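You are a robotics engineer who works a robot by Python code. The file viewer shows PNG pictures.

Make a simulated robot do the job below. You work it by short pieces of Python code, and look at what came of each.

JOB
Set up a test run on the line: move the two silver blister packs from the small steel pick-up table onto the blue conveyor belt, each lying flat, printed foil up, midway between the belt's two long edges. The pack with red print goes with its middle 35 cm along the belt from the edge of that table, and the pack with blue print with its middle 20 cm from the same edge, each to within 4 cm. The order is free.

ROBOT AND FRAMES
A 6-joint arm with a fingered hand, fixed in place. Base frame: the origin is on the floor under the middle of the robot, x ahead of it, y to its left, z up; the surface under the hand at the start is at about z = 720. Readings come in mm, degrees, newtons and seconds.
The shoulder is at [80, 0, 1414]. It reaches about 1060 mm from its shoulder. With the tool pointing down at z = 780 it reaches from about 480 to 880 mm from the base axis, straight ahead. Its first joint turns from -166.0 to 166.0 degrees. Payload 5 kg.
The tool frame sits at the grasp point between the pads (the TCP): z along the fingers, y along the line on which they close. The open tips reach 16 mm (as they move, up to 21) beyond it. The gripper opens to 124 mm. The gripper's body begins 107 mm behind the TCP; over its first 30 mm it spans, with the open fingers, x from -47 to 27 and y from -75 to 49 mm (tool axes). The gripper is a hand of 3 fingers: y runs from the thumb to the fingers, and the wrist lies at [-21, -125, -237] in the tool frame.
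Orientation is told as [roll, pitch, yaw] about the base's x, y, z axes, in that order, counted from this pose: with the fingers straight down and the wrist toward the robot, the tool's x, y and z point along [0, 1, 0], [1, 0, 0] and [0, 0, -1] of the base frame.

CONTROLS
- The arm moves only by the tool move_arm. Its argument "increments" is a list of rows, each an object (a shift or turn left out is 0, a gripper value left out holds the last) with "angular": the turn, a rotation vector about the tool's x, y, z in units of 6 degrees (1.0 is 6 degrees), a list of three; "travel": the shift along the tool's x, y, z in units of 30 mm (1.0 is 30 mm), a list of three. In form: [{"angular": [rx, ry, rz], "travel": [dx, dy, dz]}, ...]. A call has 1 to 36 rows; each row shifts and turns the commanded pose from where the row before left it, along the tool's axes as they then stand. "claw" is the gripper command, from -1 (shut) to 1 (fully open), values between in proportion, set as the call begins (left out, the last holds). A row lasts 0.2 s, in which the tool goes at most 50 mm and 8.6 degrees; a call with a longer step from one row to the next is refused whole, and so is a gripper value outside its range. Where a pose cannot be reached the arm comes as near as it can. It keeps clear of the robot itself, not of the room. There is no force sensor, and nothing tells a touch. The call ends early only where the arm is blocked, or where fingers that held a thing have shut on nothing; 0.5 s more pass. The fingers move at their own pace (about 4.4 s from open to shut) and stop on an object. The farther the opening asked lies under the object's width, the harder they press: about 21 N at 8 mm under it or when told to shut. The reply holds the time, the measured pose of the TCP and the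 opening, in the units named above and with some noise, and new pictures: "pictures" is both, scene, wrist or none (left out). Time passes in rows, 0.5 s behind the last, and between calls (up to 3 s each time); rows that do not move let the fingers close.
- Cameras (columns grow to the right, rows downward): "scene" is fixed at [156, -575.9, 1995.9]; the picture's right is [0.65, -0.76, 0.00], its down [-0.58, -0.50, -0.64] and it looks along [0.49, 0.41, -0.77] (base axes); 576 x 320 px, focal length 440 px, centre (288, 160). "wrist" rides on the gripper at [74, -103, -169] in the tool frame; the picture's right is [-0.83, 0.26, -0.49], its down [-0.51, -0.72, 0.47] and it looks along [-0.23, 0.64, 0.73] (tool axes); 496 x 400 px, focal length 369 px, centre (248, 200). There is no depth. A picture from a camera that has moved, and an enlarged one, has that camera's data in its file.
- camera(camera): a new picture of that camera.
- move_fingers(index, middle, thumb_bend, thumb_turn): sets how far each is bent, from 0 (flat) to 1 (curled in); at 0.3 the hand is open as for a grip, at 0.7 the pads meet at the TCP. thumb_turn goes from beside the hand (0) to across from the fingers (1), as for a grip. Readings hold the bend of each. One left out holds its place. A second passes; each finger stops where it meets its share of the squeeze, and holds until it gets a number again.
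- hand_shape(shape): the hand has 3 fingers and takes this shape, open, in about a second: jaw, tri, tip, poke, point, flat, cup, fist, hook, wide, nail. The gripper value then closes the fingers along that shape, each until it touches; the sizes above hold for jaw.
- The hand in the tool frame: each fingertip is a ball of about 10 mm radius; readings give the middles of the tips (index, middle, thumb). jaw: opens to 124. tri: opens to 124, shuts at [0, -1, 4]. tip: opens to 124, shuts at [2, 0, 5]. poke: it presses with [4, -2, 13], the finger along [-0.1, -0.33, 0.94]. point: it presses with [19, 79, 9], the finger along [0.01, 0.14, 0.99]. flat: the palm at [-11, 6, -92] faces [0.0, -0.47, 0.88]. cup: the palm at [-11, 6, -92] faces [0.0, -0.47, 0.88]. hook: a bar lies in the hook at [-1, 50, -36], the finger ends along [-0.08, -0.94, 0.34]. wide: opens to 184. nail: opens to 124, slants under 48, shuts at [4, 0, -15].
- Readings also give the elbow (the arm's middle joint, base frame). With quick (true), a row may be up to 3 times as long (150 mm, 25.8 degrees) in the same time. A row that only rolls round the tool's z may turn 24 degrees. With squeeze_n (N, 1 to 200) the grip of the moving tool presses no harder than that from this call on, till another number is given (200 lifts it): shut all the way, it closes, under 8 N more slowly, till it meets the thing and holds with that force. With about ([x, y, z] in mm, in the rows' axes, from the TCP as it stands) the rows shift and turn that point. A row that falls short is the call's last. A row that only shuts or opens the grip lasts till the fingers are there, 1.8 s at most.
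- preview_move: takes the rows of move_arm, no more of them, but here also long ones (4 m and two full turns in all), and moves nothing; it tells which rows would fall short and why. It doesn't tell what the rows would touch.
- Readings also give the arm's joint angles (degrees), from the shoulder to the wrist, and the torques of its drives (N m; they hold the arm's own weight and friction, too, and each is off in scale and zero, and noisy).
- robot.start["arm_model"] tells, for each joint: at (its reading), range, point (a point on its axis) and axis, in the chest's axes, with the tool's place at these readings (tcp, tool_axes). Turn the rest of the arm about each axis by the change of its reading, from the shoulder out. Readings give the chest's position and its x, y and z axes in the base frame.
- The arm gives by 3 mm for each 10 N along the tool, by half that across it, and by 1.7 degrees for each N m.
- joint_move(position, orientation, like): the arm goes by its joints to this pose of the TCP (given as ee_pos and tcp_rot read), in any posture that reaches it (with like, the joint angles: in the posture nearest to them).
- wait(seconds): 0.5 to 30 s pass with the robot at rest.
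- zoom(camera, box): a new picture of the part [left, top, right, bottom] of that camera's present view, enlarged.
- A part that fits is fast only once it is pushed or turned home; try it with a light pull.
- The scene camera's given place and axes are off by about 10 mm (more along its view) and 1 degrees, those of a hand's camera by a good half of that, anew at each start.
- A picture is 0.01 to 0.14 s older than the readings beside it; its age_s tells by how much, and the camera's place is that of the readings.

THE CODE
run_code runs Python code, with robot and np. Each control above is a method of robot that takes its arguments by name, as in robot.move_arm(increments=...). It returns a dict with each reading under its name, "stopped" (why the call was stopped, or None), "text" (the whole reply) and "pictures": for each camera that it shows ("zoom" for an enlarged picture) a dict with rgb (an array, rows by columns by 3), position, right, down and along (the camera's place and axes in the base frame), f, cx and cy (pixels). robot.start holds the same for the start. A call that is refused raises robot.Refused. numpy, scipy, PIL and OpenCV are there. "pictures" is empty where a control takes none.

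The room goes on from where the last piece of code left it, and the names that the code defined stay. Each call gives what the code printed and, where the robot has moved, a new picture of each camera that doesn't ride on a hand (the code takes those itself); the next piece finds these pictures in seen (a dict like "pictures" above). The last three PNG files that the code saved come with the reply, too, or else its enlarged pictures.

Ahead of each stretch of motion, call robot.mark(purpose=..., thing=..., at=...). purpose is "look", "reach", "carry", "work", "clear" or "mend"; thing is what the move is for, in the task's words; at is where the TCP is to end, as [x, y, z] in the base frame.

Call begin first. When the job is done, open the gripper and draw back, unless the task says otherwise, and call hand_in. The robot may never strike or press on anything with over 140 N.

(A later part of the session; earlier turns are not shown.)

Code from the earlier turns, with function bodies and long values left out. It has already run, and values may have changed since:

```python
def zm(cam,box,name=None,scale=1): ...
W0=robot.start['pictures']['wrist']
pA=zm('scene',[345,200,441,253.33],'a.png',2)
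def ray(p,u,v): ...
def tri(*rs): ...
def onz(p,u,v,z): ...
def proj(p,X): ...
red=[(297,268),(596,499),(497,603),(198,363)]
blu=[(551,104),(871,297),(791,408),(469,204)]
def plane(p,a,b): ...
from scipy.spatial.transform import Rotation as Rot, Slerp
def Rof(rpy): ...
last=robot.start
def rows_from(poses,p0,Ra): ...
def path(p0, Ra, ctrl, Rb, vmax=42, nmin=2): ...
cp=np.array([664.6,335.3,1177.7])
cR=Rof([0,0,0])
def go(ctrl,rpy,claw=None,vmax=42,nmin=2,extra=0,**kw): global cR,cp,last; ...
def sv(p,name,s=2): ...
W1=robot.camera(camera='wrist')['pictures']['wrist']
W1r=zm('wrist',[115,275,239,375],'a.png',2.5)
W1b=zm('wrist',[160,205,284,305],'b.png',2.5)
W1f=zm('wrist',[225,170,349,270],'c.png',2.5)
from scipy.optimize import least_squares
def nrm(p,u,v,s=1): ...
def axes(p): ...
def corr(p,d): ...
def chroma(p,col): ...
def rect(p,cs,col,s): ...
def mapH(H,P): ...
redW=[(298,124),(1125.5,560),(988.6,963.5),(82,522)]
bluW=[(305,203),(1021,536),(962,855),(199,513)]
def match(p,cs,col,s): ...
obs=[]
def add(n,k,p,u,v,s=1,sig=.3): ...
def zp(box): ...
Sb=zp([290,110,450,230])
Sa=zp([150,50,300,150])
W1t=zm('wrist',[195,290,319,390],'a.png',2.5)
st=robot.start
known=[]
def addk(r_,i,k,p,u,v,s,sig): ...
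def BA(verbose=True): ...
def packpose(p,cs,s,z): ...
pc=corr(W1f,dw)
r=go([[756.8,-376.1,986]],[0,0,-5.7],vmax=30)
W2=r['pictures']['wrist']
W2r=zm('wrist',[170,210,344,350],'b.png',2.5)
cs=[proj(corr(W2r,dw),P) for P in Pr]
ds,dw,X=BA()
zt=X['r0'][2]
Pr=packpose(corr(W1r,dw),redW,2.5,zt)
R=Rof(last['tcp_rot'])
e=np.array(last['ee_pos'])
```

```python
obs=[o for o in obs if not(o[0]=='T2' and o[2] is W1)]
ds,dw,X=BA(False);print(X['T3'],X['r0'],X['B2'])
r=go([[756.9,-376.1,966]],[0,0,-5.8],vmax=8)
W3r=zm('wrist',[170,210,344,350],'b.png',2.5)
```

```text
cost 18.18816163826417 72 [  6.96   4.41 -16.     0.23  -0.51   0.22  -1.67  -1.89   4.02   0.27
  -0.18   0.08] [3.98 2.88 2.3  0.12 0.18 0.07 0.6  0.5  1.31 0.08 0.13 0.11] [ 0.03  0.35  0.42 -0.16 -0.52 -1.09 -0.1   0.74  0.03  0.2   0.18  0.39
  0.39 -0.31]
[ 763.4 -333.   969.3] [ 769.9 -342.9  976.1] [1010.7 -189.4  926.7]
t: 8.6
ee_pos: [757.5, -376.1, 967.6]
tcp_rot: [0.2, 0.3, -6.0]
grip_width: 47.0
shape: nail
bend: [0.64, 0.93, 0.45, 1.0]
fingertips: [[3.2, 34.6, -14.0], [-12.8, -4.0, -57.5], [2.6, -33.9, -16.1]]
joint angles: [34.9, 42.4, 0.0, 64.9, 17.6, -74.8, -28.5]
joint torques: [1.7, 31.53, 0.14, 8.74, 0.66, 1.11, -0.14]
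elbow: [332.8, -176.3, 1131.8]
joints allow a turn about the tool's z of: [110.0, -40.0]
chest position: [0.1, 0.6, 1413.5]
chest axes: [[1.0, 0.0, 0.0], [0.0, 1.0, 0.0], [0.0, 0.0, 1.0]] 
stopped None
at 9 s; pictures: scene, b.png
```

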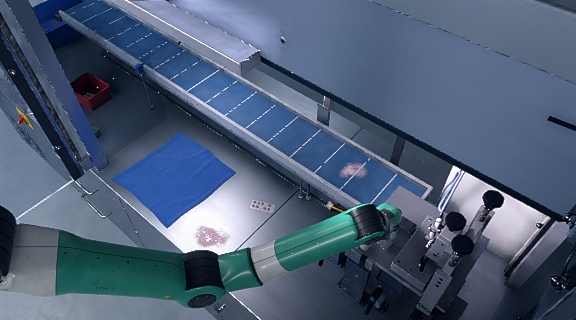

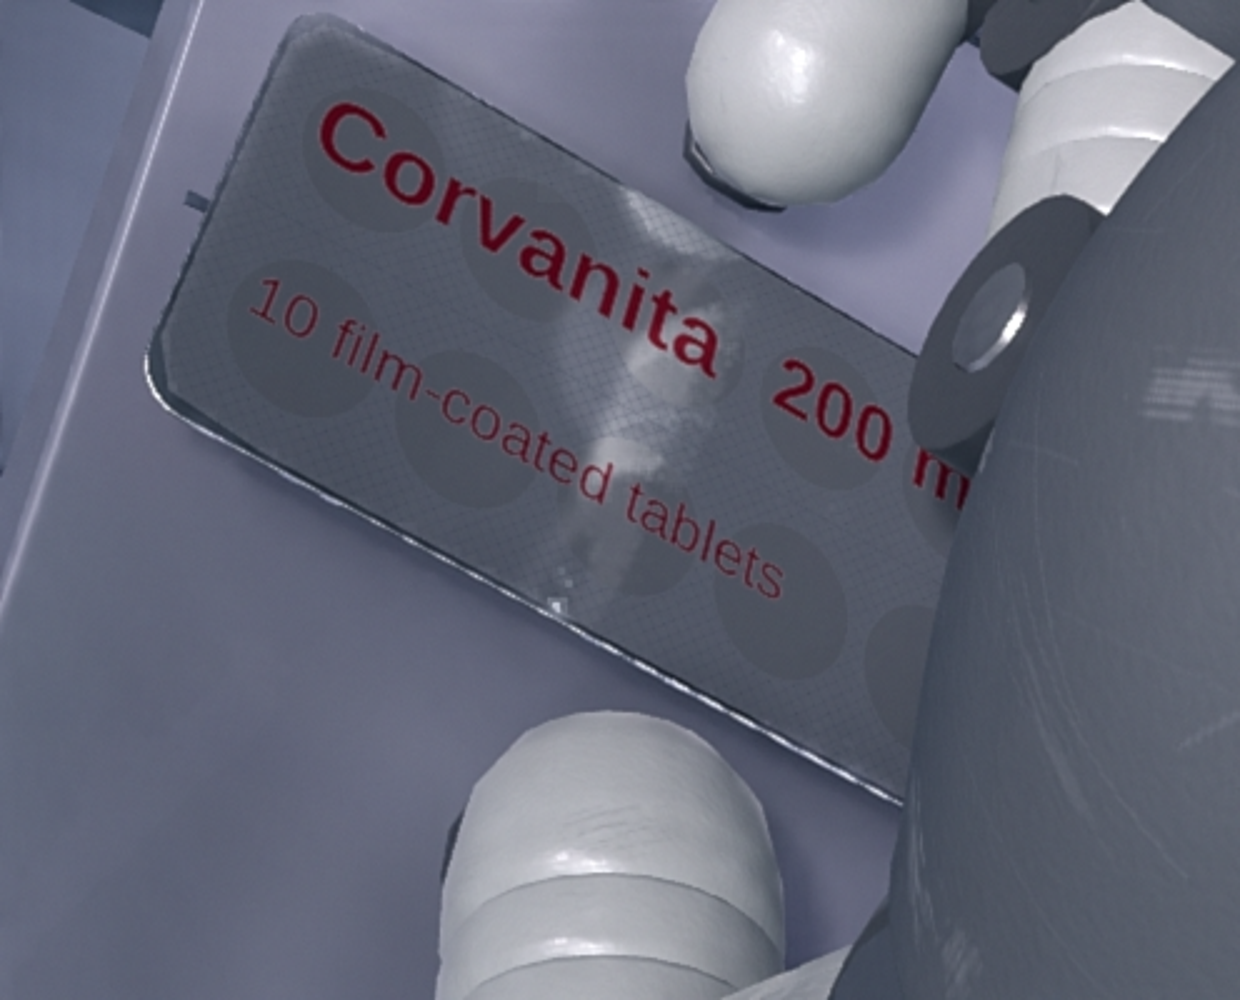

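```python
Mt=np.array([[-0.8297,-0.5076,-0.2323],[0.2608,-0.7203,0.6427],[-0.4935,0.4727,0.7301]])
def toolcam(p):
    q=dict(p);q['position']=np.array([73.5,-103.4,-168.9]);q['right'],q['down'],q['along']=Mt.T;return corr(q,dw)
zt=X['r0'][2];Pr=packpose(corr(W1r,dw),redW,2.5,zt);Pb=packpose(corr(W1b,dw),bluW,2.5,zt)
PK={'r':Pr,'b':Pb}
def intool(p,col,e,R,cs=None,free=False):
    tc=toolcam(p);C=(PK[col]-e)@R;K=(np.array([X[col+str(i)] for i in range(4)])-e)@R
    if cs is None: cs=[proj(tc,c) for c in C]
    q=match(p,cs,col,1);m=C.mean(0)
    def f(x):
        Q=Rot.from_rotvec(x[3:],degrees=True).as_matrix()
        return np.r_[np.ravel([proj(tc,Q@(k-m)+m+x[:3]) for k in K]-q),x[3:5]*(0.01 if free else 10)]
    s=least_squares(f,np.zeros(6));print('pack middle in tool',m+s.x[:3],'turn',s.x[3:],'res',s.fun[:8]);return m+s.x[:3]
intool(W2r,'r',np.array([756.8,-376.1,986]),Rof([0,0,-5.7]));intool(W3r,'r',cp,cR)
for i in range(3):
    c=robot.camera(camera='wrist');print(c['text'])
```

```text
[ 757.5 -375.2  976.1] [83.1, 35.7, 83.2, 36.1] -5.817937281583298
[ 837.1 -396.8  976.1] [83.7, 36.5, 83.6, 35.5] 0.02079872380456038
ecc r 0.994 [-0.3 -6.1 -0.2 -5.3 -0.5 -5.5 -0.6 -6. ]
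pack middle in tool [ 1.   1.8 10. ] turn [-0.   0.   0.1] res [-0.1  0.  -0.   0.   0.  -0.   0.  -0. ]
ecc r 0.948 [-2.2 -4.3 -3.2 -4.8 -2.8 -4.8 -2.1 -4.5]
pack middle in tool [ 1.2  1.9 -9.5] turn [-0.   0.  -0.1] res [-0.1  0.1  0.   0.1  0.  -0.1  0.  -0.1]
taken
taken
taken
at 9 s; pictures: none, as the robot has not moved
```

```python
r=robot.move_arm(increments=[{'travel':[0,0,0]}],claw=-1,squeeze_n=5,pictures='wrist');last=r;print(r['text'],r['stopped'])
W4r=zm('wrist',[170,210,344,350],'b.png',2.5)
```

```text
t: 10.3
ee_pos: [757.0, -375.9, 968.7]
tcp_rot: [0.1, 0.3, -6.0]
grip_width: 25.4
shape: nail
bend: [0.72, 0.96, 0.5, 1.0]
fingertips: [[5.1, 22.0, -14.5], [-13.1, -3.8, -64.1], [3.8, -25.2, -16.0]]
joint angles: [34.9, 42.4, 0.0, 65.0, 17.5, -74.8, -28.5]
joint torques: [1.92, 31.63, -0.06, 8.06, 0.58, 1.04, -0.14]
elbow: [332.8, -176.3, 1131.8]
joints allow a turn about the tool's z of: [110.0, -40.0]
chest position: [-0.0, 0.7, 1413.5]
chest axes: [[1.0, 0.0, 0.0001], [0.0, 1.0, 0.0], [-0.0001, 0.0, 1.0]] None
at 10 s; pictures: scene, b.png
```

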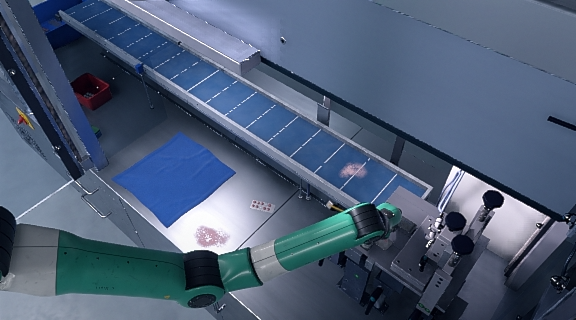

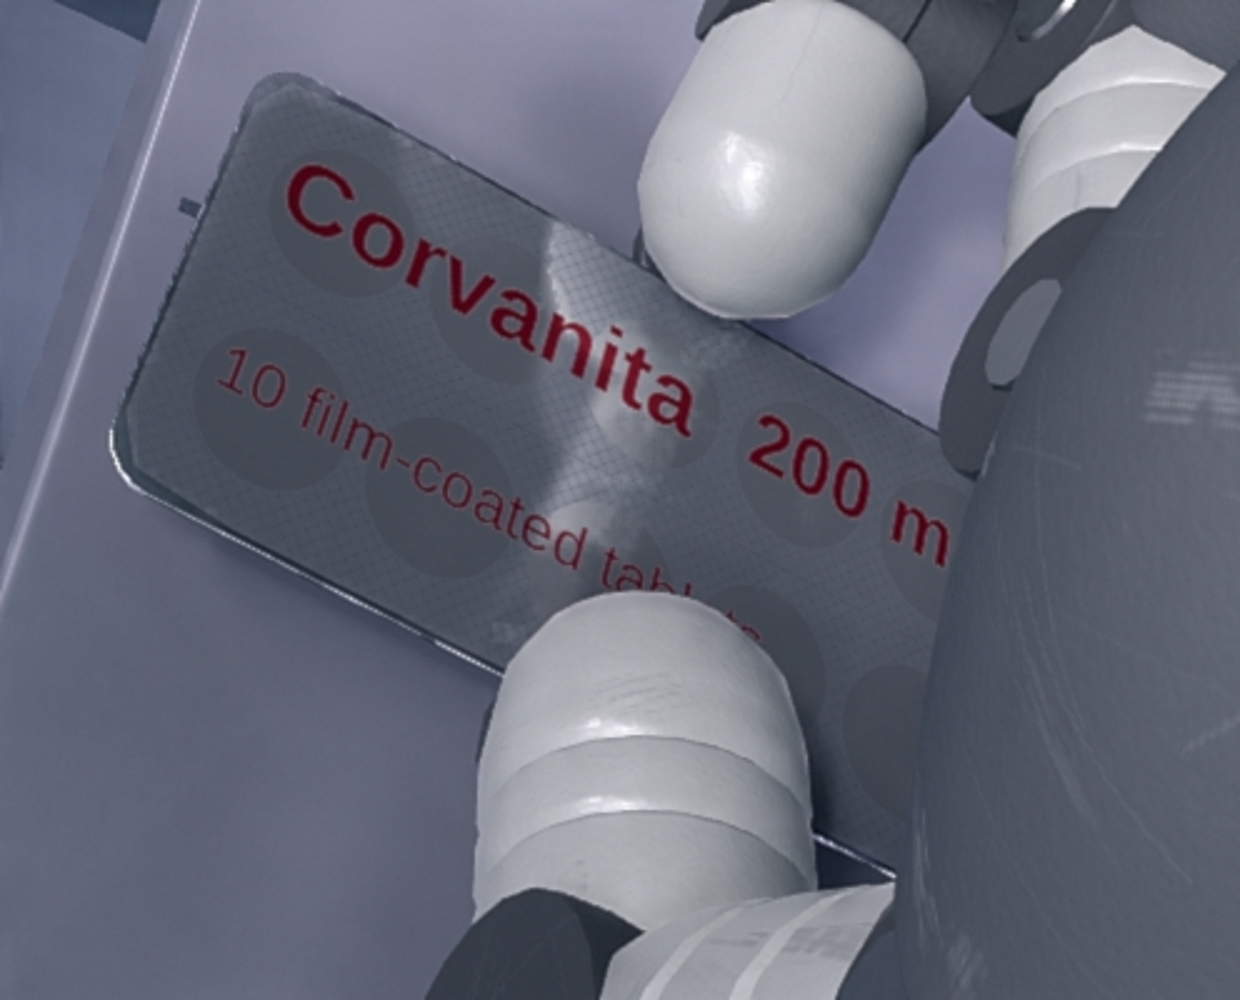

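```python
robot.mark(purpose='carry',thing='blister pack with red print',at=[934,22,924])
r=go([[756.9,-376.1,996]],[0,0,-5.8],vmax=8.1)
W5r=zm('wrist',[170,210,344,350],'b.png',2.5)
intool(W5r,'r',np.array([759.5,-376.1,968]),cR,free=True)
Sc=corr(Sb,ds)
print('table edge',[onz(corr(pA,ds),u/2,v/2,X['T3'][2]) for u,v in ((507,0),(60,522))],X['Tc'])
zb=X['B2'][2]
print('far belt edge',[onz(Sc,u/2,v/2,zb) for u,v in ((719,342),(576,259),(440,180),(313,105),(193,35))])
print('near rail inner top edge',[onz(Sc,u/2,v/2,940) for u,v in ((564,519),(418,424),(280,335),(151,251),(28,174))])
print('far rail inner top',onz(Sc,888/2,419/2,940),onz(corr(W2,dw),871/3,261/3,940),'near',onz(corr(W2,dw),434/3,456/3,940),onz(corr(W2,dw),22/3,246/3,940))
```

```text
t: 11.6
ee_pos: [756.5, -376.6, 996.7]
tcp_rot: [0.1, 0.2, -6.0]
grip_width: 24.7
shape: nail
bend: [0.72, 0.99, 0.5, 1.0]
fingertips: [[5.1, 22.0, -14.5], [-12.3, -3.8, -67.8], [3.8, -25.2, -16.0]]
joint angles: [34.9, 43.4, 0.0, 67.5, 17.3, -78.2, -27.5]
joint torques: [2.0, 32.56, 0.31, 8.03, 0.76, 1.16, -0.17]
elbow: [337.9, -180.6, 1140.1]
joints allow a turn about the tool's z of: [110.0, -40.0]
chest position: [0.1, 0.6, 1413.5]
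chest axes: [[1.0, 0.0, 0.0], [0.0, 1.0, 0.0], [0.0, 0.0, 1.0]] 
stopped None
ecc r 0.952 [-4.6  8.8 -6.   2.8 -3.9  4.4 -2.9  8.5]
pack middle in tool [ 1.3 -2.7 -7.5] turn [ 0.   0.2 -1.3] res [ 0.  0. -0.  0.  0. -0. -0.  0.]
table edge [array([ 877.9, -329.7,  969.3]), array([ 694.5, -329.6,  969.3])] [ 945.3 -329.7  969.2]
far belt edge [array([1010.7, -289.1,  926.7]), array([1010.4, -189.7,  926.7]), array([1010.3,  -89.4,  926.7]), array([1010.9,   10.5,  926.7]), array([1011. ,  110. ,  926.7])]
near rail inner top edge [array([ 840.1, -293. ,  940. ]), array([ 840.9, -194.5,  940. ]), array([841.3, -95.6, 940. ]), array([842.2,   3.1, 940. ]), array([841.1, 101.4, 940. ])]
far rail inner top [1013.4 -394.3  940. ] [1013.9 -393.1  940. ] near [ 839.8 -289.5  940. ] [ 840.4 -194.7  940. ]
at 12 s; pictures: scene, b.png
```

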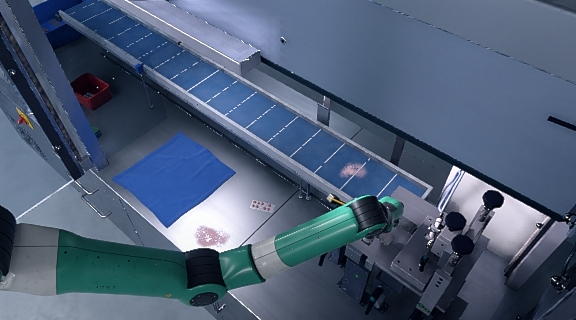

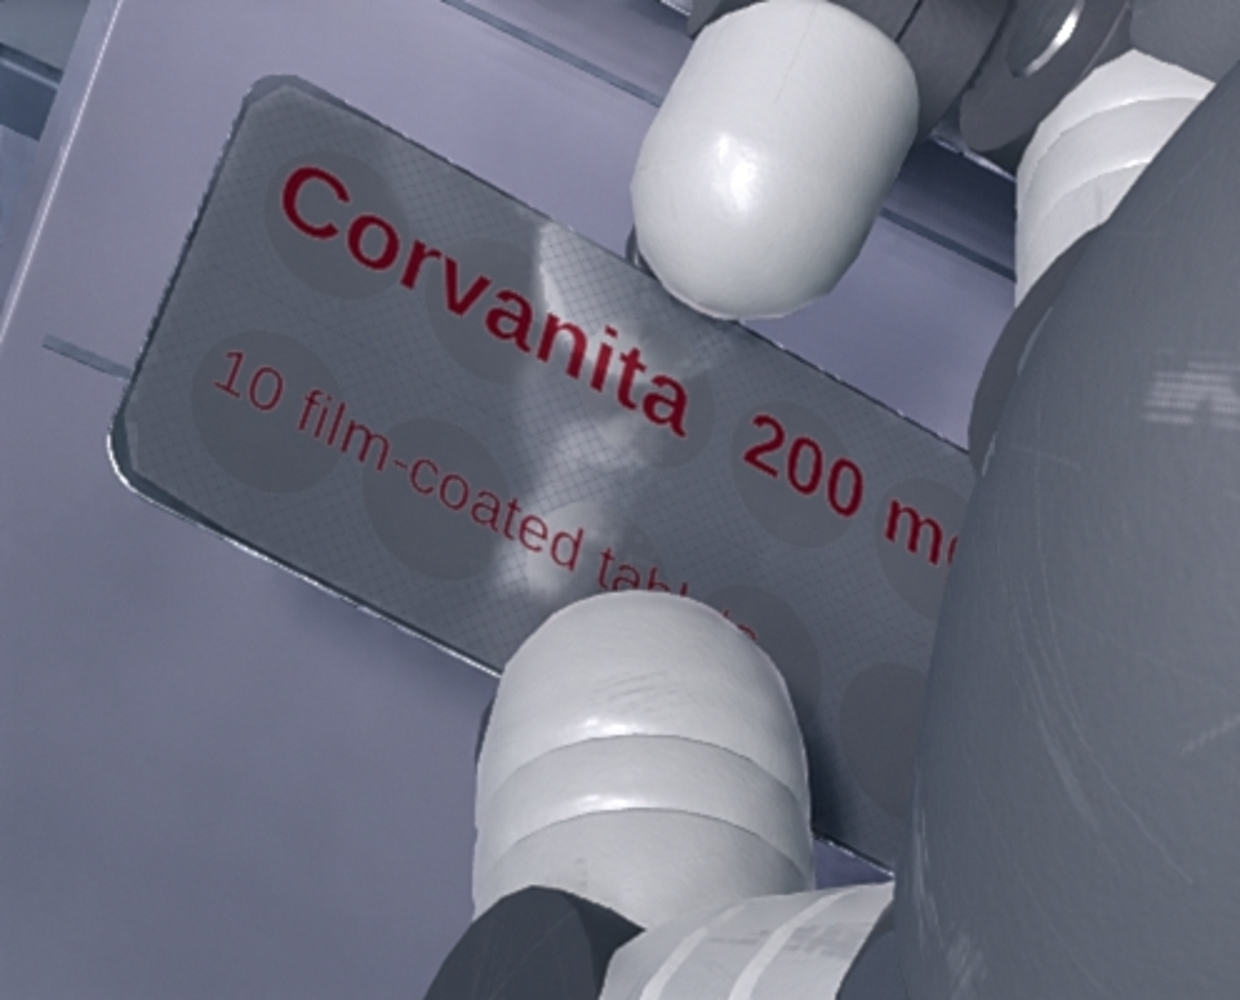

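```python
r=go([[775,-340,1035],[929.2,10,1045],[929.2,19,941]],[0,0,-1.3],vmax=38)
W6=r['pictures']['wrist'];sv(W6,'a.png',3)
W6r=zm('wrist',[170,210,344,350],'b.png',2.5)
W6s=zm('wrist',[40,20,260,200],'c.png',2.5)
```

```text
t: 15.3
ee_pos: [929.1, 19.7, 943.3]
tcp_rot: [-0.3, 0.2, -1.5]
grip_width: 12.2
shape: nail
bend: [0.74, 0.93, 0.5, 1.0]
fingertips: [[4.7, 14.3, -13.9], [-13.1, -3.9, -57.6], [2.9, -18.9, -15.8]]
joint angles: [-0.2, 52.7, 0.0, 41.4, -1.5, -57.2, 2.0]
joint torques: [2.25, 35.38, 0.0, 9.64, 0.2, 1.63, -0.18]
elbow: [435.2, 3.9, 1196.3]
joints allow a turn about the tool's z of: [40.0, -30.0]
chest position: [0.2, 0.7, 1413.5]
chest axes: [[1.0, 0.0, 0.0], [0.0, 1.0, 0.0], [0.0, 0.0, 1.0]]
stopped in row 17: the held thing left the tool; the commanded pose is now the measured one 
stopped stopped in row 17: the held thing left the tool; the commanded pose is now the measured one
at 16 s; pictures: scene, a.png, b.png, c.png
```

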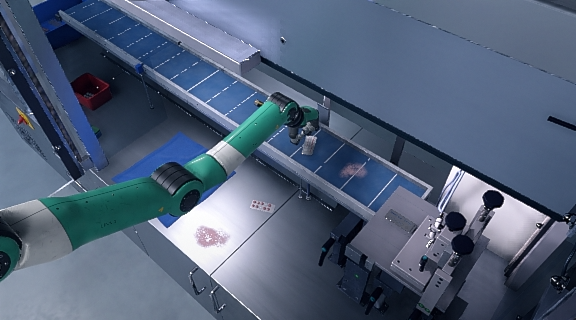

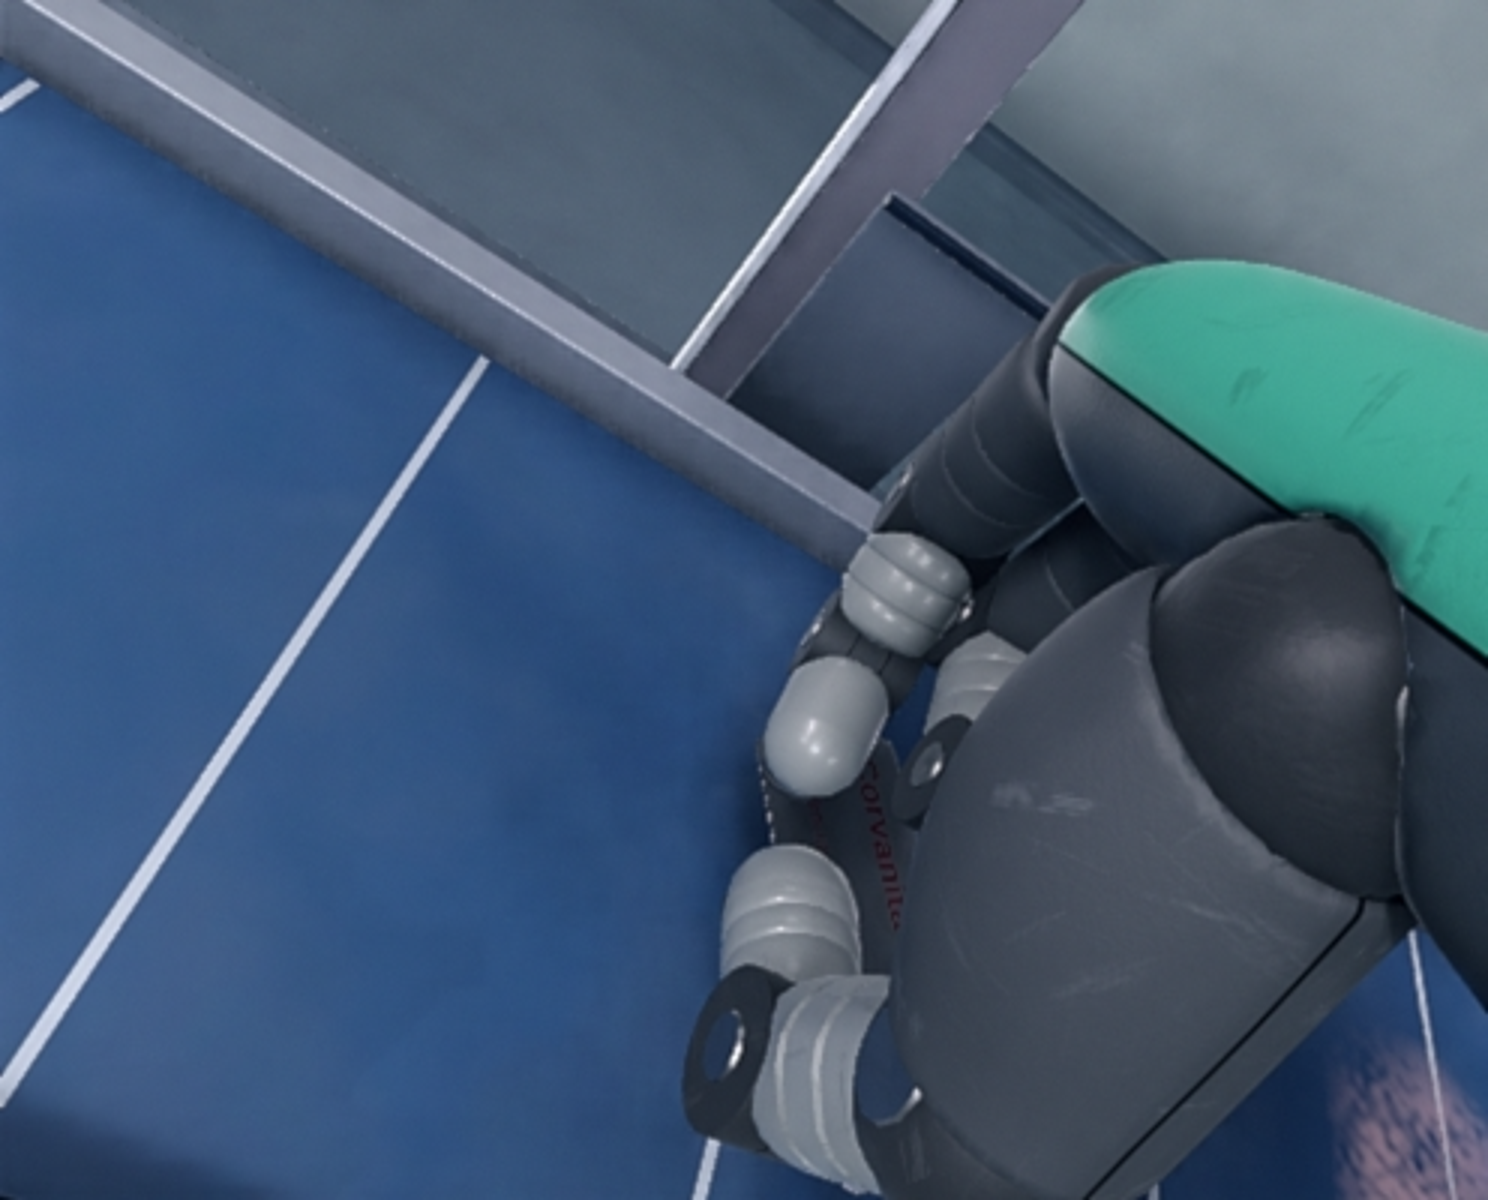

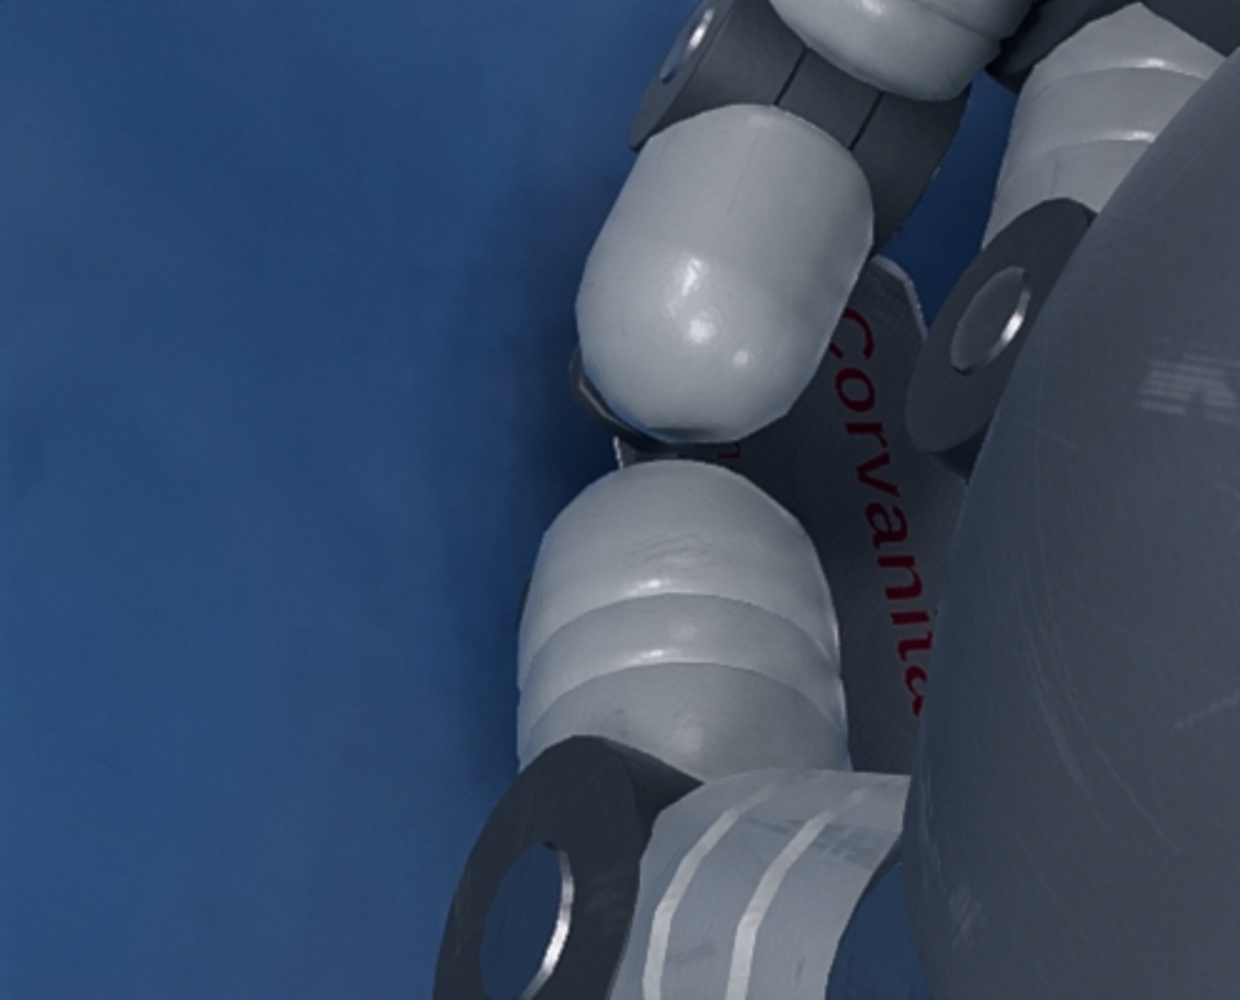

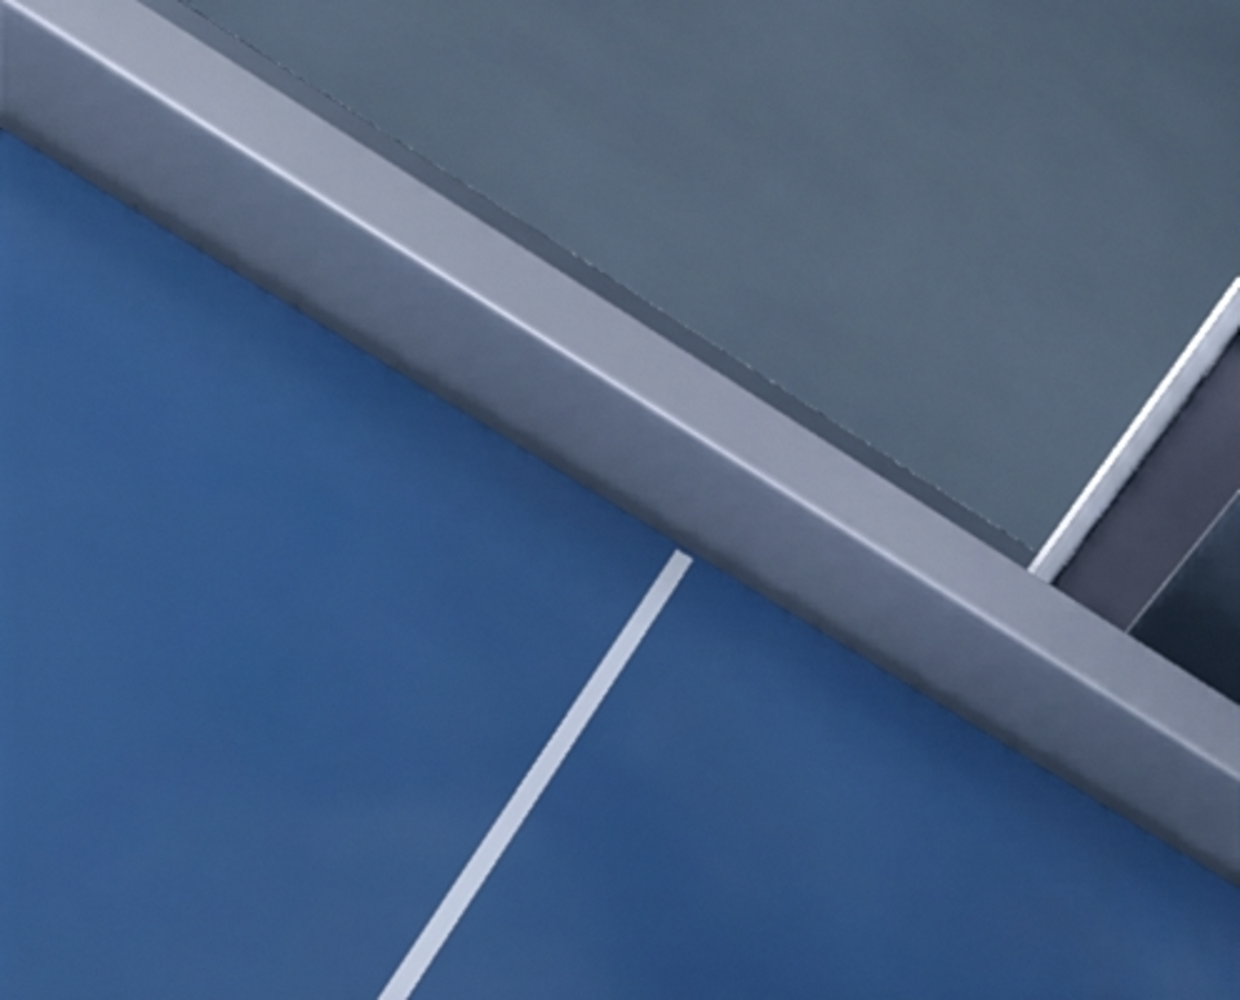

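```python
cp=np.array(last['ee_pos'],float);cR=Rof(last['tcp_rot'])
Z6=zm('scene',[262,118,358,171.33],'a.png',2)
W7=robot.camera(camera='wrist')['pictures']['wrist'];sv(W7,'b.png',2)
ps=path(np.array([756.9,-376.1,996]),Rof([0,0,-5.8]),[[775,-340,1035],[929.2,10,1045],[929.2,19,941]],Rof([0,0,-1.3]),38)
for i,(p,_) in enumerate(ps):print(i+1,p)
```

```text
1 [ 758.4 -373.1  998.7]
2 [ 763.3 -362.7 1004.4]
3 [ 771.8 -344.1 1010.5]
4 [ 783.9 -317.2 1016.1]
5 [ 798.7 -284.3 1020.3]
6 [ 813.4 -251.1 1022.6]
7 [ 828.1 -217.8 1023.5]
8 [ 842.8 -184.5 1022.9]
9 [ 857.4 -151.2 1020.9]
10 [ 871.8 -118.  1017.2]
11 [ 886.1  -85.1 1011.4]
12 [ 900.1  -52.6 1002.8]
13 [913.3 -21.3 990. ]
14 [923.    1.9 973.9]
15 [927.8  14.4 957.3]
16 [929.1  18.4 945.2]
17 [929.2  19.  941. ]
at 16 s; pictures: a.png, b.png
```

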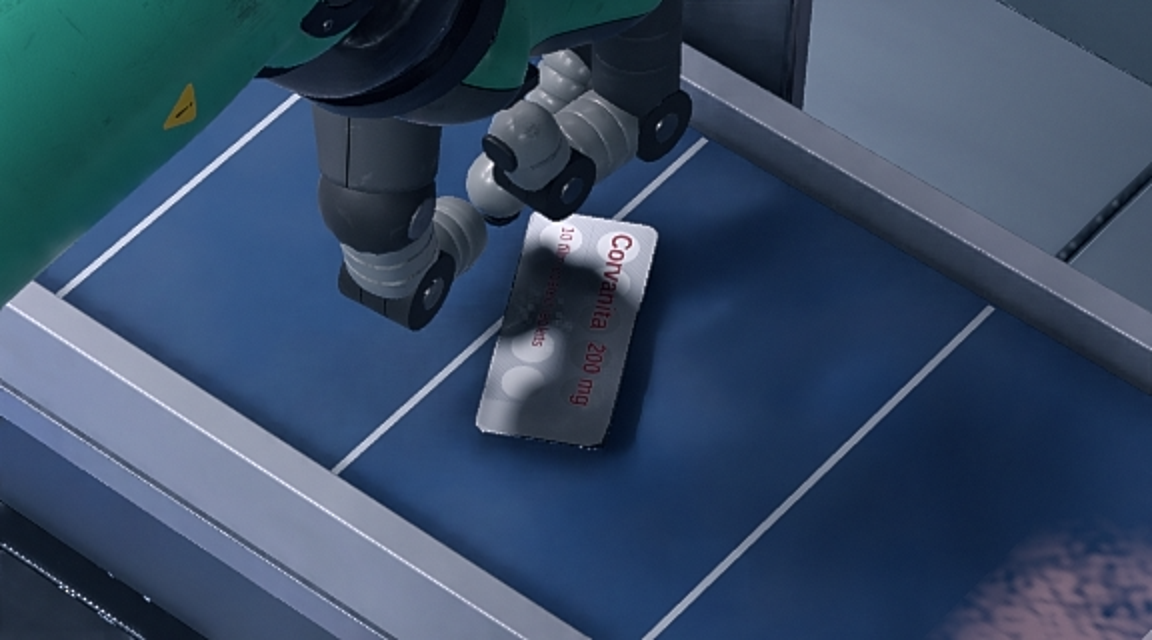

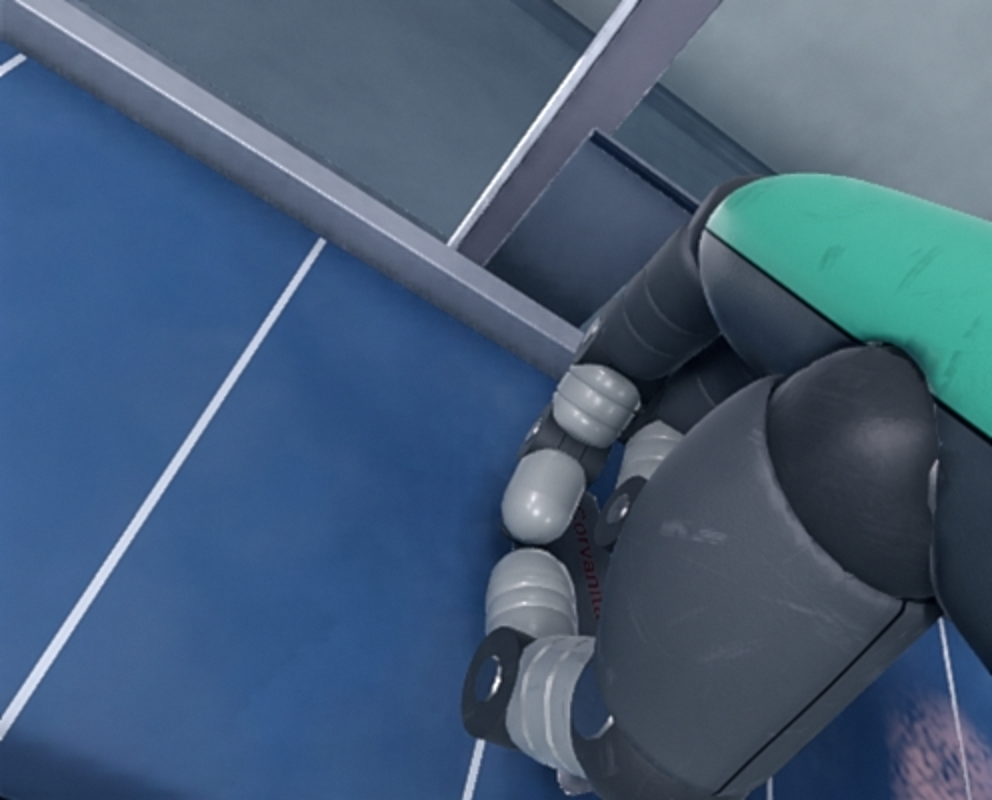

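```python
red6=[(661,226),(602,448),(474,431),(533,209)]
P6=packpose(corr(Z6,ds),red6,2,932.8);print(P6)
q=match(Z6,red6,'r',2);K6=np.array([onz(corr(Z6,ds),*a,932.8) for a in q]);print(K6)
# cross-check with the hand camera: the letter o, the corner
print(tri(ray(corr(Z6,ds),617/2,261/2),ray(corr(W6r,dw),856/2.5,389/2.5)))
print(tri(ray(corr(Z6,ds),601/2,325/2),ray(corr(W6r,dw),923/2.5,693/2.5)))
print(tri(ray(Sc,193/2,35/2),ray(corr(W6s,dw),685/2.5,554/2.5)))
print('rails',onz(corr(Z6,ds),334/2,471/2,940),onz(corr(Z6,ds),704/2,140/2,926.5))
```

```text
[926.1  -7.6 932.8] [83.7, 34.8, 83.9, 36.1] -62.45468136986725
[[972.2  -3.9 932.8]
 [897.7 -42.  932.8]
 [880.3 -11.9 932.8]
 [954.4  27.5 932.8]]
ecc r 0.792 [-2.8  1.  -1.3 -2.1 -1.3 -0.6 -2.3  1.6]
[[960.7   0.5 932.8]
 [907.4 -26.6 932.8]
 [916.5  -6.1 932.8]
 [953.1  13.6 932.8]]
(array([956.7,  -1.2, 930.5]), [np.float64(0.8593999241732428), np.float64(0.8593999241732612)])
(array([933.6, -13.2, 931. ]), [np.float64(0.10067091439290475), np.float64(0.10067091439269445)])
(array([1013.6,  111.9,  924.6]), [np.float64(0.7176021077800211), np.float64(0.7176021077800364)])
rails [840.6   3.8 940. ] [1011.2   10.8  926.5]
at 16 s; pictures: none, as the robot has not moved
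```

```python
robot.mark(purpose='clear',thing='blister pack with red print',at=[922,0,1005])
r=go([[929,19,980],[922,0,1005]],[0,0,-1],vmax=28)
robot.mark(purpose='reach',thing='blister pack with blue print',at=[837,-392,988])
r=robot.hand_shape(shape='jaw');print(r['grip_width'],r['fingertips'],r['ee_pos'])
ctrl=[[900,-80,1080],[836,-380,1085],[836,-392,1012]]
ps=path(cp,cR,ctrl,Rof([0,0,0]),38);pv=robot.preview_move(increments=rows_from(ps,cp,cR))['text'];print(len(ps),pv)
if pv.startswith('every'):
    r=go(ctrl,[0,0,0],claw=-1+2*48/124,vmax=38,squeeze_n=200)
    W8=r['pictures']['wrist'];sv(W8,'a.png',3)
    W8r=zm('wrist',[160,220,334,360],'b.png',2.5)
    Z8=zm('scene',[345,185,441,238.33],'c.png',2)
```

```text
t: 16.8
ee_pos: [922.6, -0.4, 1004.3]
tcp_rot: [0.1, -0.3, -1.0]
grip_width: 0.2
shape: nail
bend: [0.76, 0.97, 0.54, 1.0]
fingertips: [[7.3, 6.0, -14.3], [-13.1, -3.3, -64.5], [3.6, -9.8, -15.9]]
joint angles: [1.7, 51.6, 0.0, 53.1, 0.5, -67.4, -0.7]
joint torques: [1.54, 34.86, 0.12, 8.81, 0.29, 1.33, -0.26]
elbow: [431.9, -8.4, 1188.5]
joints allow a turn about the tool's z of: [50.0, -40.0]
chest position: [0.2, 0.6, 1413.5]
chest axes: [[1.0, 0.0, 0.0], [0.0, 1.0, 0.0], [0.0, 0.0, 1.0]] 
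stopped None
112.6 [[7.9, 66.8, 4.7], [-16.0, 61.0, 4.8], [0.6, -69.3, 3.2]] [922.7, -0.4, 1004.2]
16 every row is in reach
fingertips at the last pose, as now bent (base frame): [[906.0, -385.0, 1007.0], [902.0, -409.0, 1006.0], [763.0, -392.0, 1009.0]]
t: 21.7
ee_pos: [837.1, -394.1, 1010.6]
tcp_rot: [0.3, -0.2, 0.1]
grip_width: 48.0
shape: jaw
bend: [0.54, 0.54, 0.54, 1.0]
fingertips: [[7.6, 34.1, 5.1], [-16.4, 34.1, 5.0], [-0.8, -34.8, 3.4]]
joint angles: [33.4, 62.2, 0.0, 32.7, 21.9, -64.5, -37.5]
joint torques: [1.27, 36.94, -0.16, 9.4, 0.83, 1.01, -0.14]
elbow: [402.2, -211.8, 1255.1]
joints allow a turn about the tool's z of: [80.0, 0.0]
chest position: [0.1, 0.5, 1413.5]
chest axes: [[1.0, 0.0, 0.0], [0.0, 1.0, 0.0002], [0.0, -0.0002, 1.0]] 
stopped None
at 22 s; pictures: scene, a.png, b.png, c.png
```

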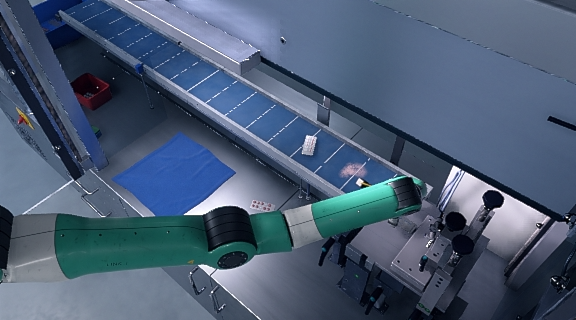

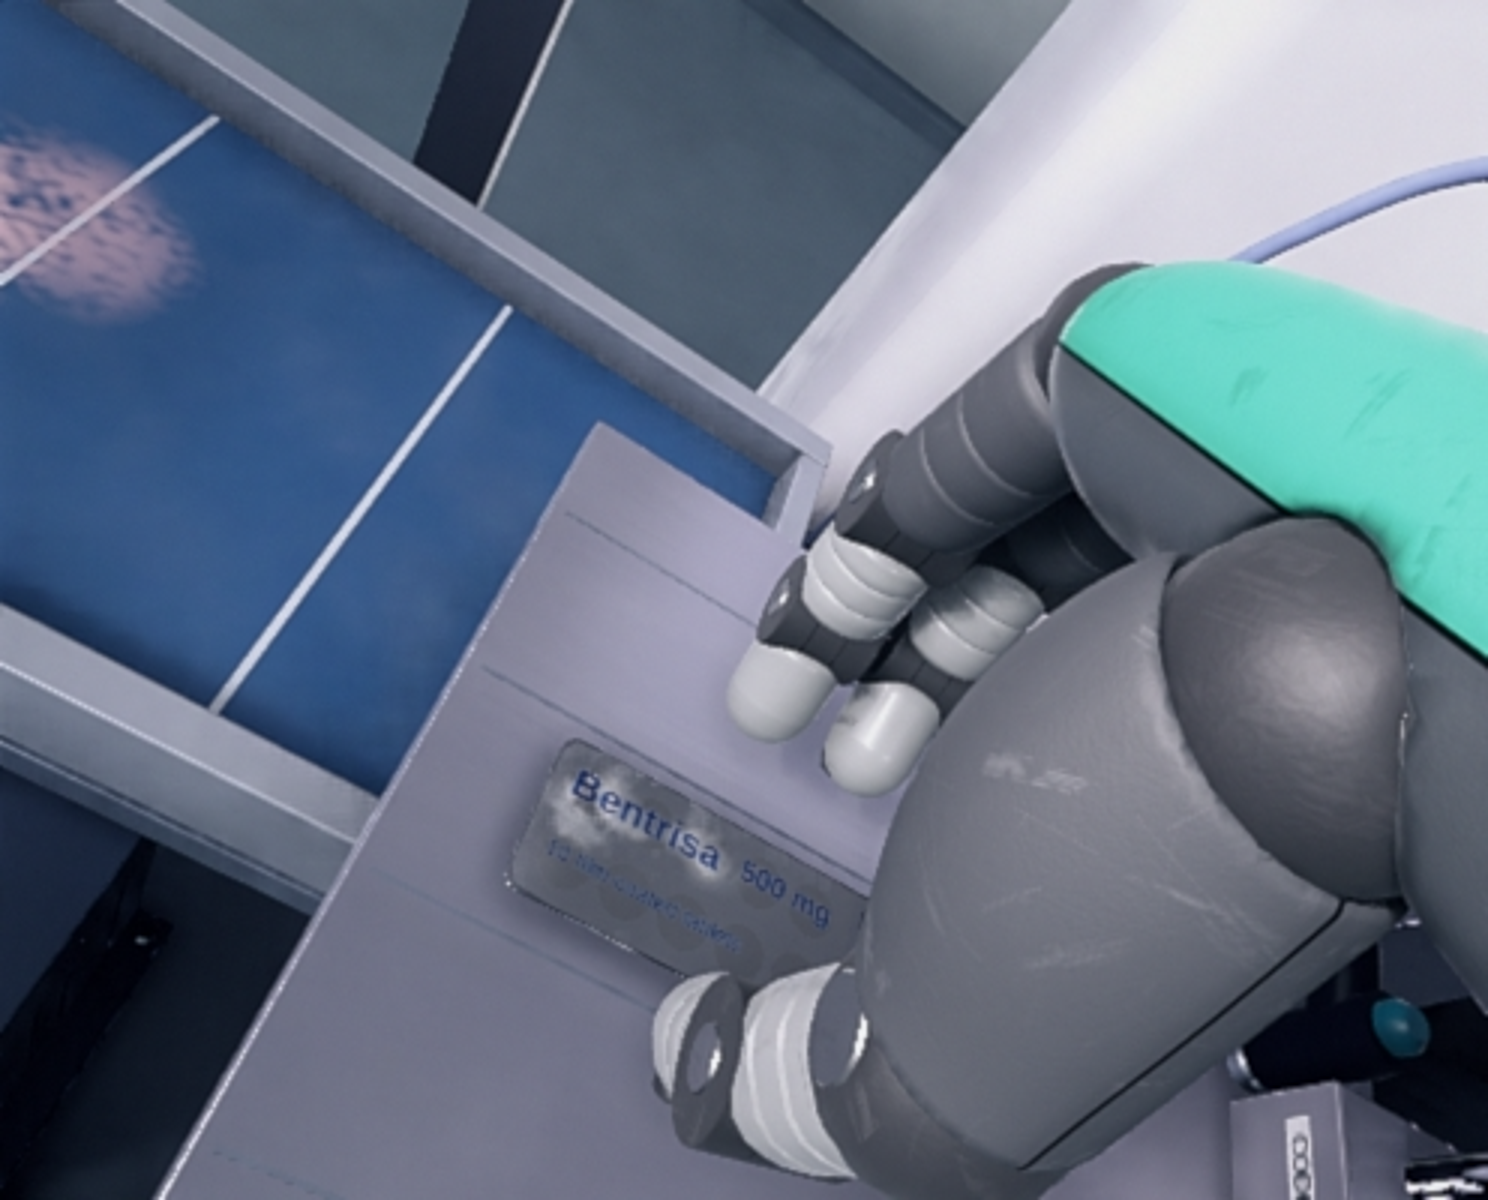

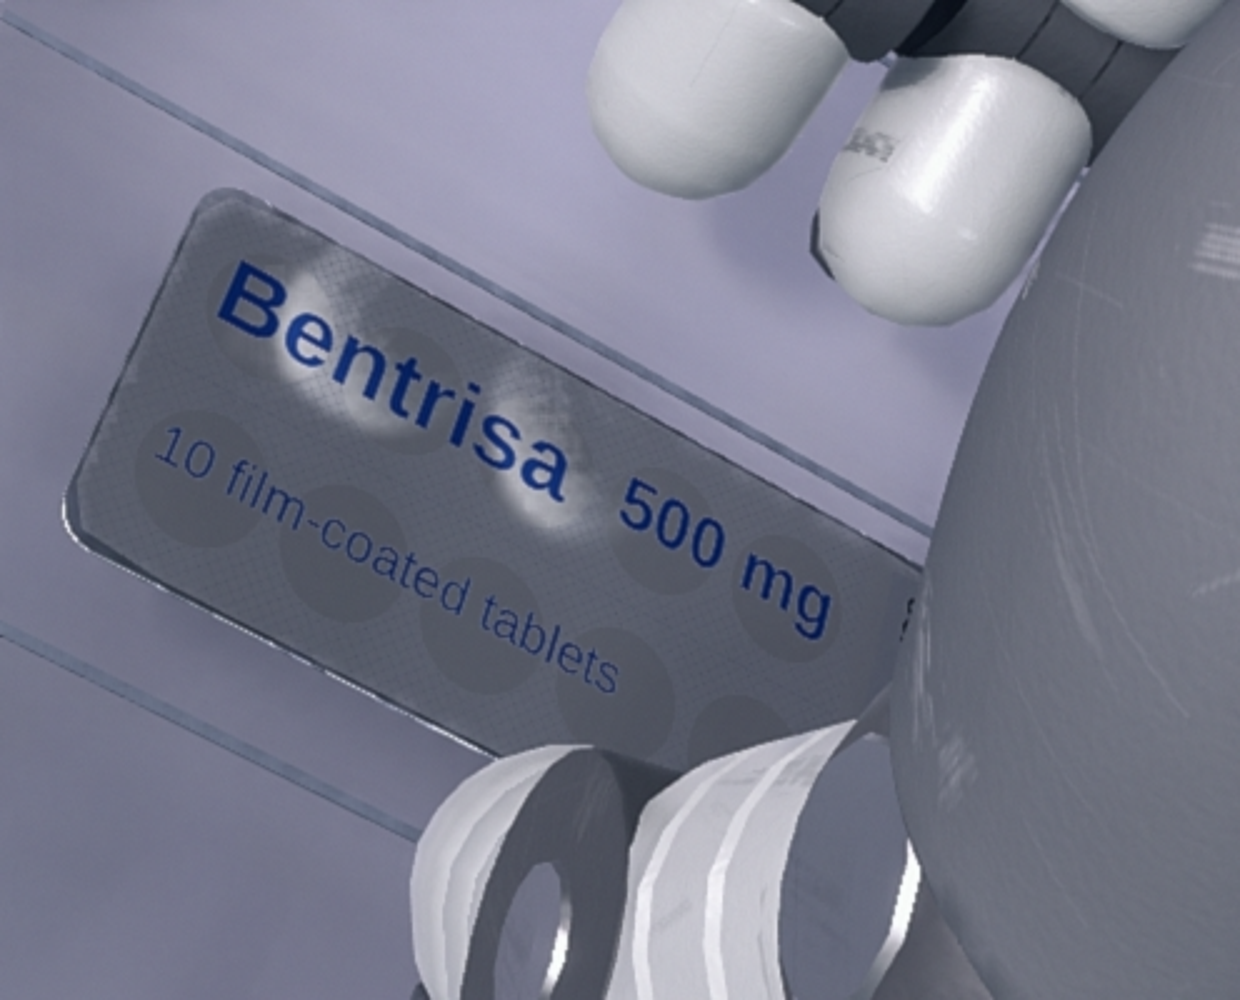

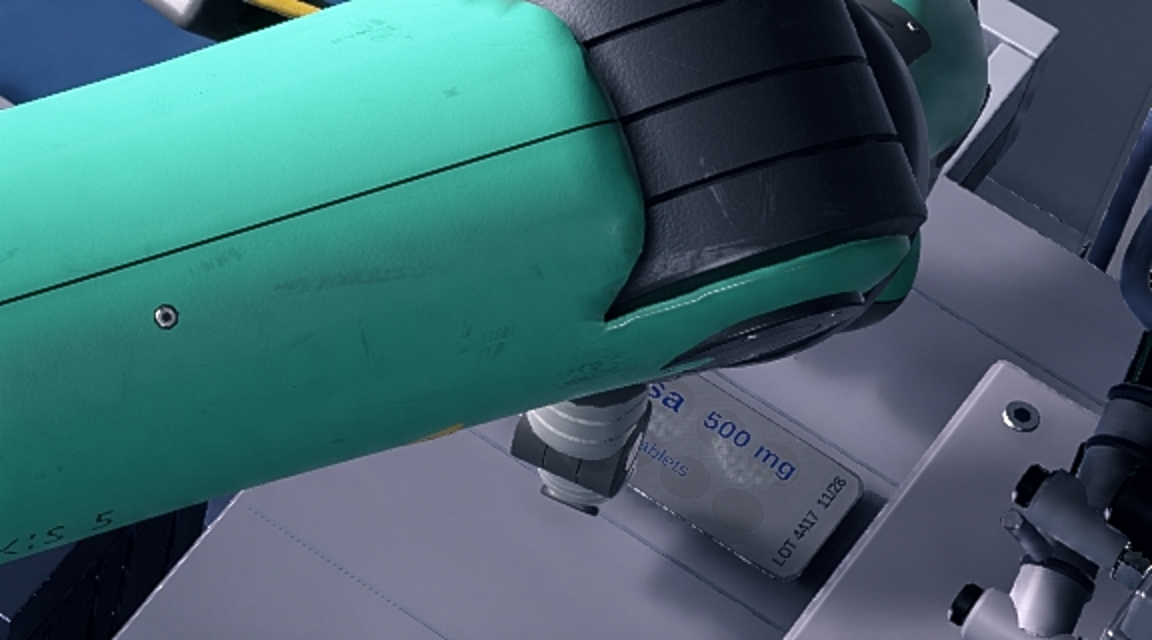

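```python
m=intool(W8r,'b',np.array(last['ee_pos']),Rof(last['tcp_rot']))
print(cp,np.array(last['ee_pos'])+Rof(last['tcp_rot'])@m)
tc=toolcam(W8r)
for t in last['fingertips']:print(proj(tc,t)*2.5, 10/np.linalg.norm(t-tc['position'])*tc['f']*2.5)
add('T1','w',W8,483,666,3,.6);add('B1','w',W8,510,309,3,.6);add('B2','w',W8,217,119,3,.6)
for n in('T1','B1','B2'):print(n,X[n],proj(corr(W8,dw),X[n])*3)
Z9=zm('scene',[262,118,358,171.33],'a.png',2)
```

```text
ecc b 0.965 [  0.9 -13.5   2.1 -13.6   1.7 -13.5   0.9 -13.4]
pack middle in tool [-2.9  2.2 33.7] turn [ 0. -0. -0.] res [ 0.1 -0.1 -0.  -0.1 -0.   0.1 -0.   0.1]
[ 836. -392. 1012.] [ 839.4 -396.8  976.9]
[709.5  85.8] 115.5523399528021
[934.2 218. ] 111.55897080927124
[582.1 901.2] 133.6882847999993
T1 [ 862.8 -333.3  969.4] [481.3 670. ]
B1 [1010.6 -289.4  927. ] [510.1 307.9]
B2 [1010.7 -189.4  926.7] [214.3 119.5]
at 22 s; pictures: a.png
```

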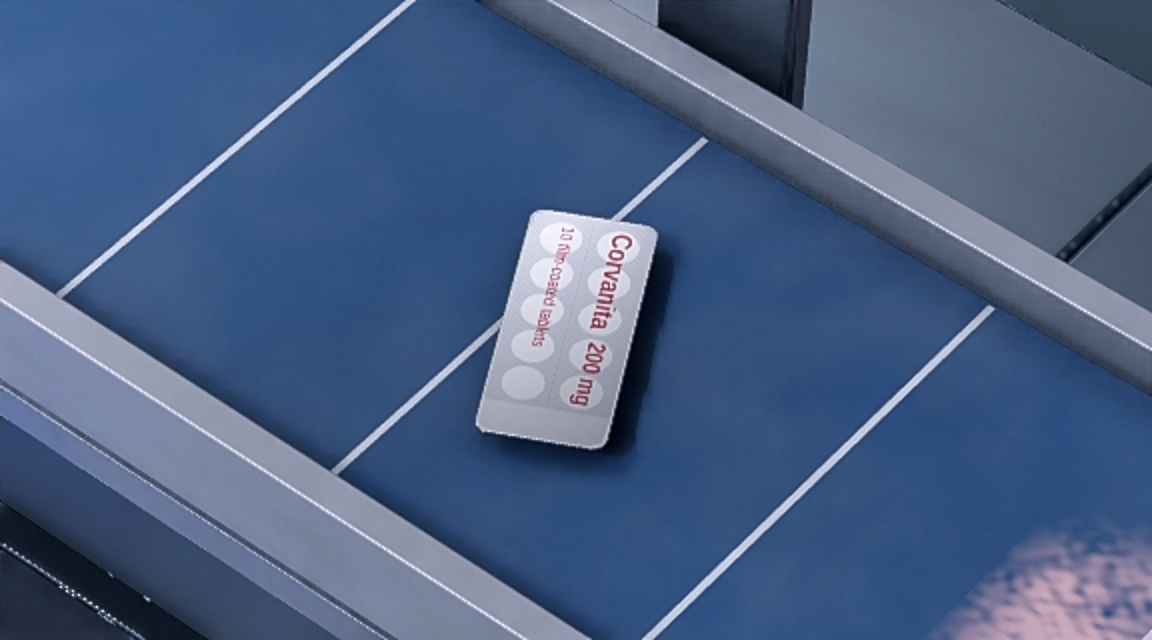

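```python
ctrl=[[838.4,-392,1002],[838.4,-392,986.3]]
pv=robot.preview_move(increments=rows_from(path(cp,cR,ctrl,cR,9),cp,cR))['text'];print(pv)
if pv.startswith('every'):
    r=go(ctrl,[0,0,0],vmax=9)
    W9r=zm('wrist',[160,220,334,360],'b.png',2.5)
    m=intool(W9r,'b',np.array(last['ee_pos'])-[2,0,0],Rof(last['tcp_rot']))
    Z9b=zm('scene',[345,195,441,248.33],'c.png',2)
```

```text
every row is in reach
fingertips at the last pose, as now bent (base frame): [[872.0, -385.0, 981.0], [872.0, -409.0, 981.0], [803.0, -393.0, 982.0]]
t: 23.0
ee_pos: [837.4, -393.6, 986.5]
tcp_rot: [0.3, -0.2, 0.1]
grip_width: 48.0
shape: jaw
bend: [0.54, 0.54, 0.54, 1.0]
fingertips: [[7.6, 34.1, 5.1], [-16.4, 34.1, 5.0], [-0.8, -34.8, 3.4]]
joint angles: [33.3, 63.7, 0.0, 25.9, 23.0, -59.5, -39.8]
joint torques: [2.04, 37.06, -0.17, 8.63, 0.83, 1.0, -0.14]
elbow: [405.1, -214.3, 1263.7]
joints allow a turn about the tool's z of: [70.0, 0.0]
chest position: [0.1, 0.6, 1413.5]
chest axes: [[1.0, 0.0, 0.0], [0.0, 1.0, 0.0], [0.0, 0.0, 1.0]] 
stopped None
ecc b 0.945 [2.8 4.8 4.6 4.1 4.2 4.8 3.  5.2]
pack middle in tool [-3.6  0.1  9.3] turn [ 0.   0.  -0.1] res [ 0.  0.  0. -0. -0. -0. -0. -0.]
at 23 s; pictures: scene, b.png, c.png
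```

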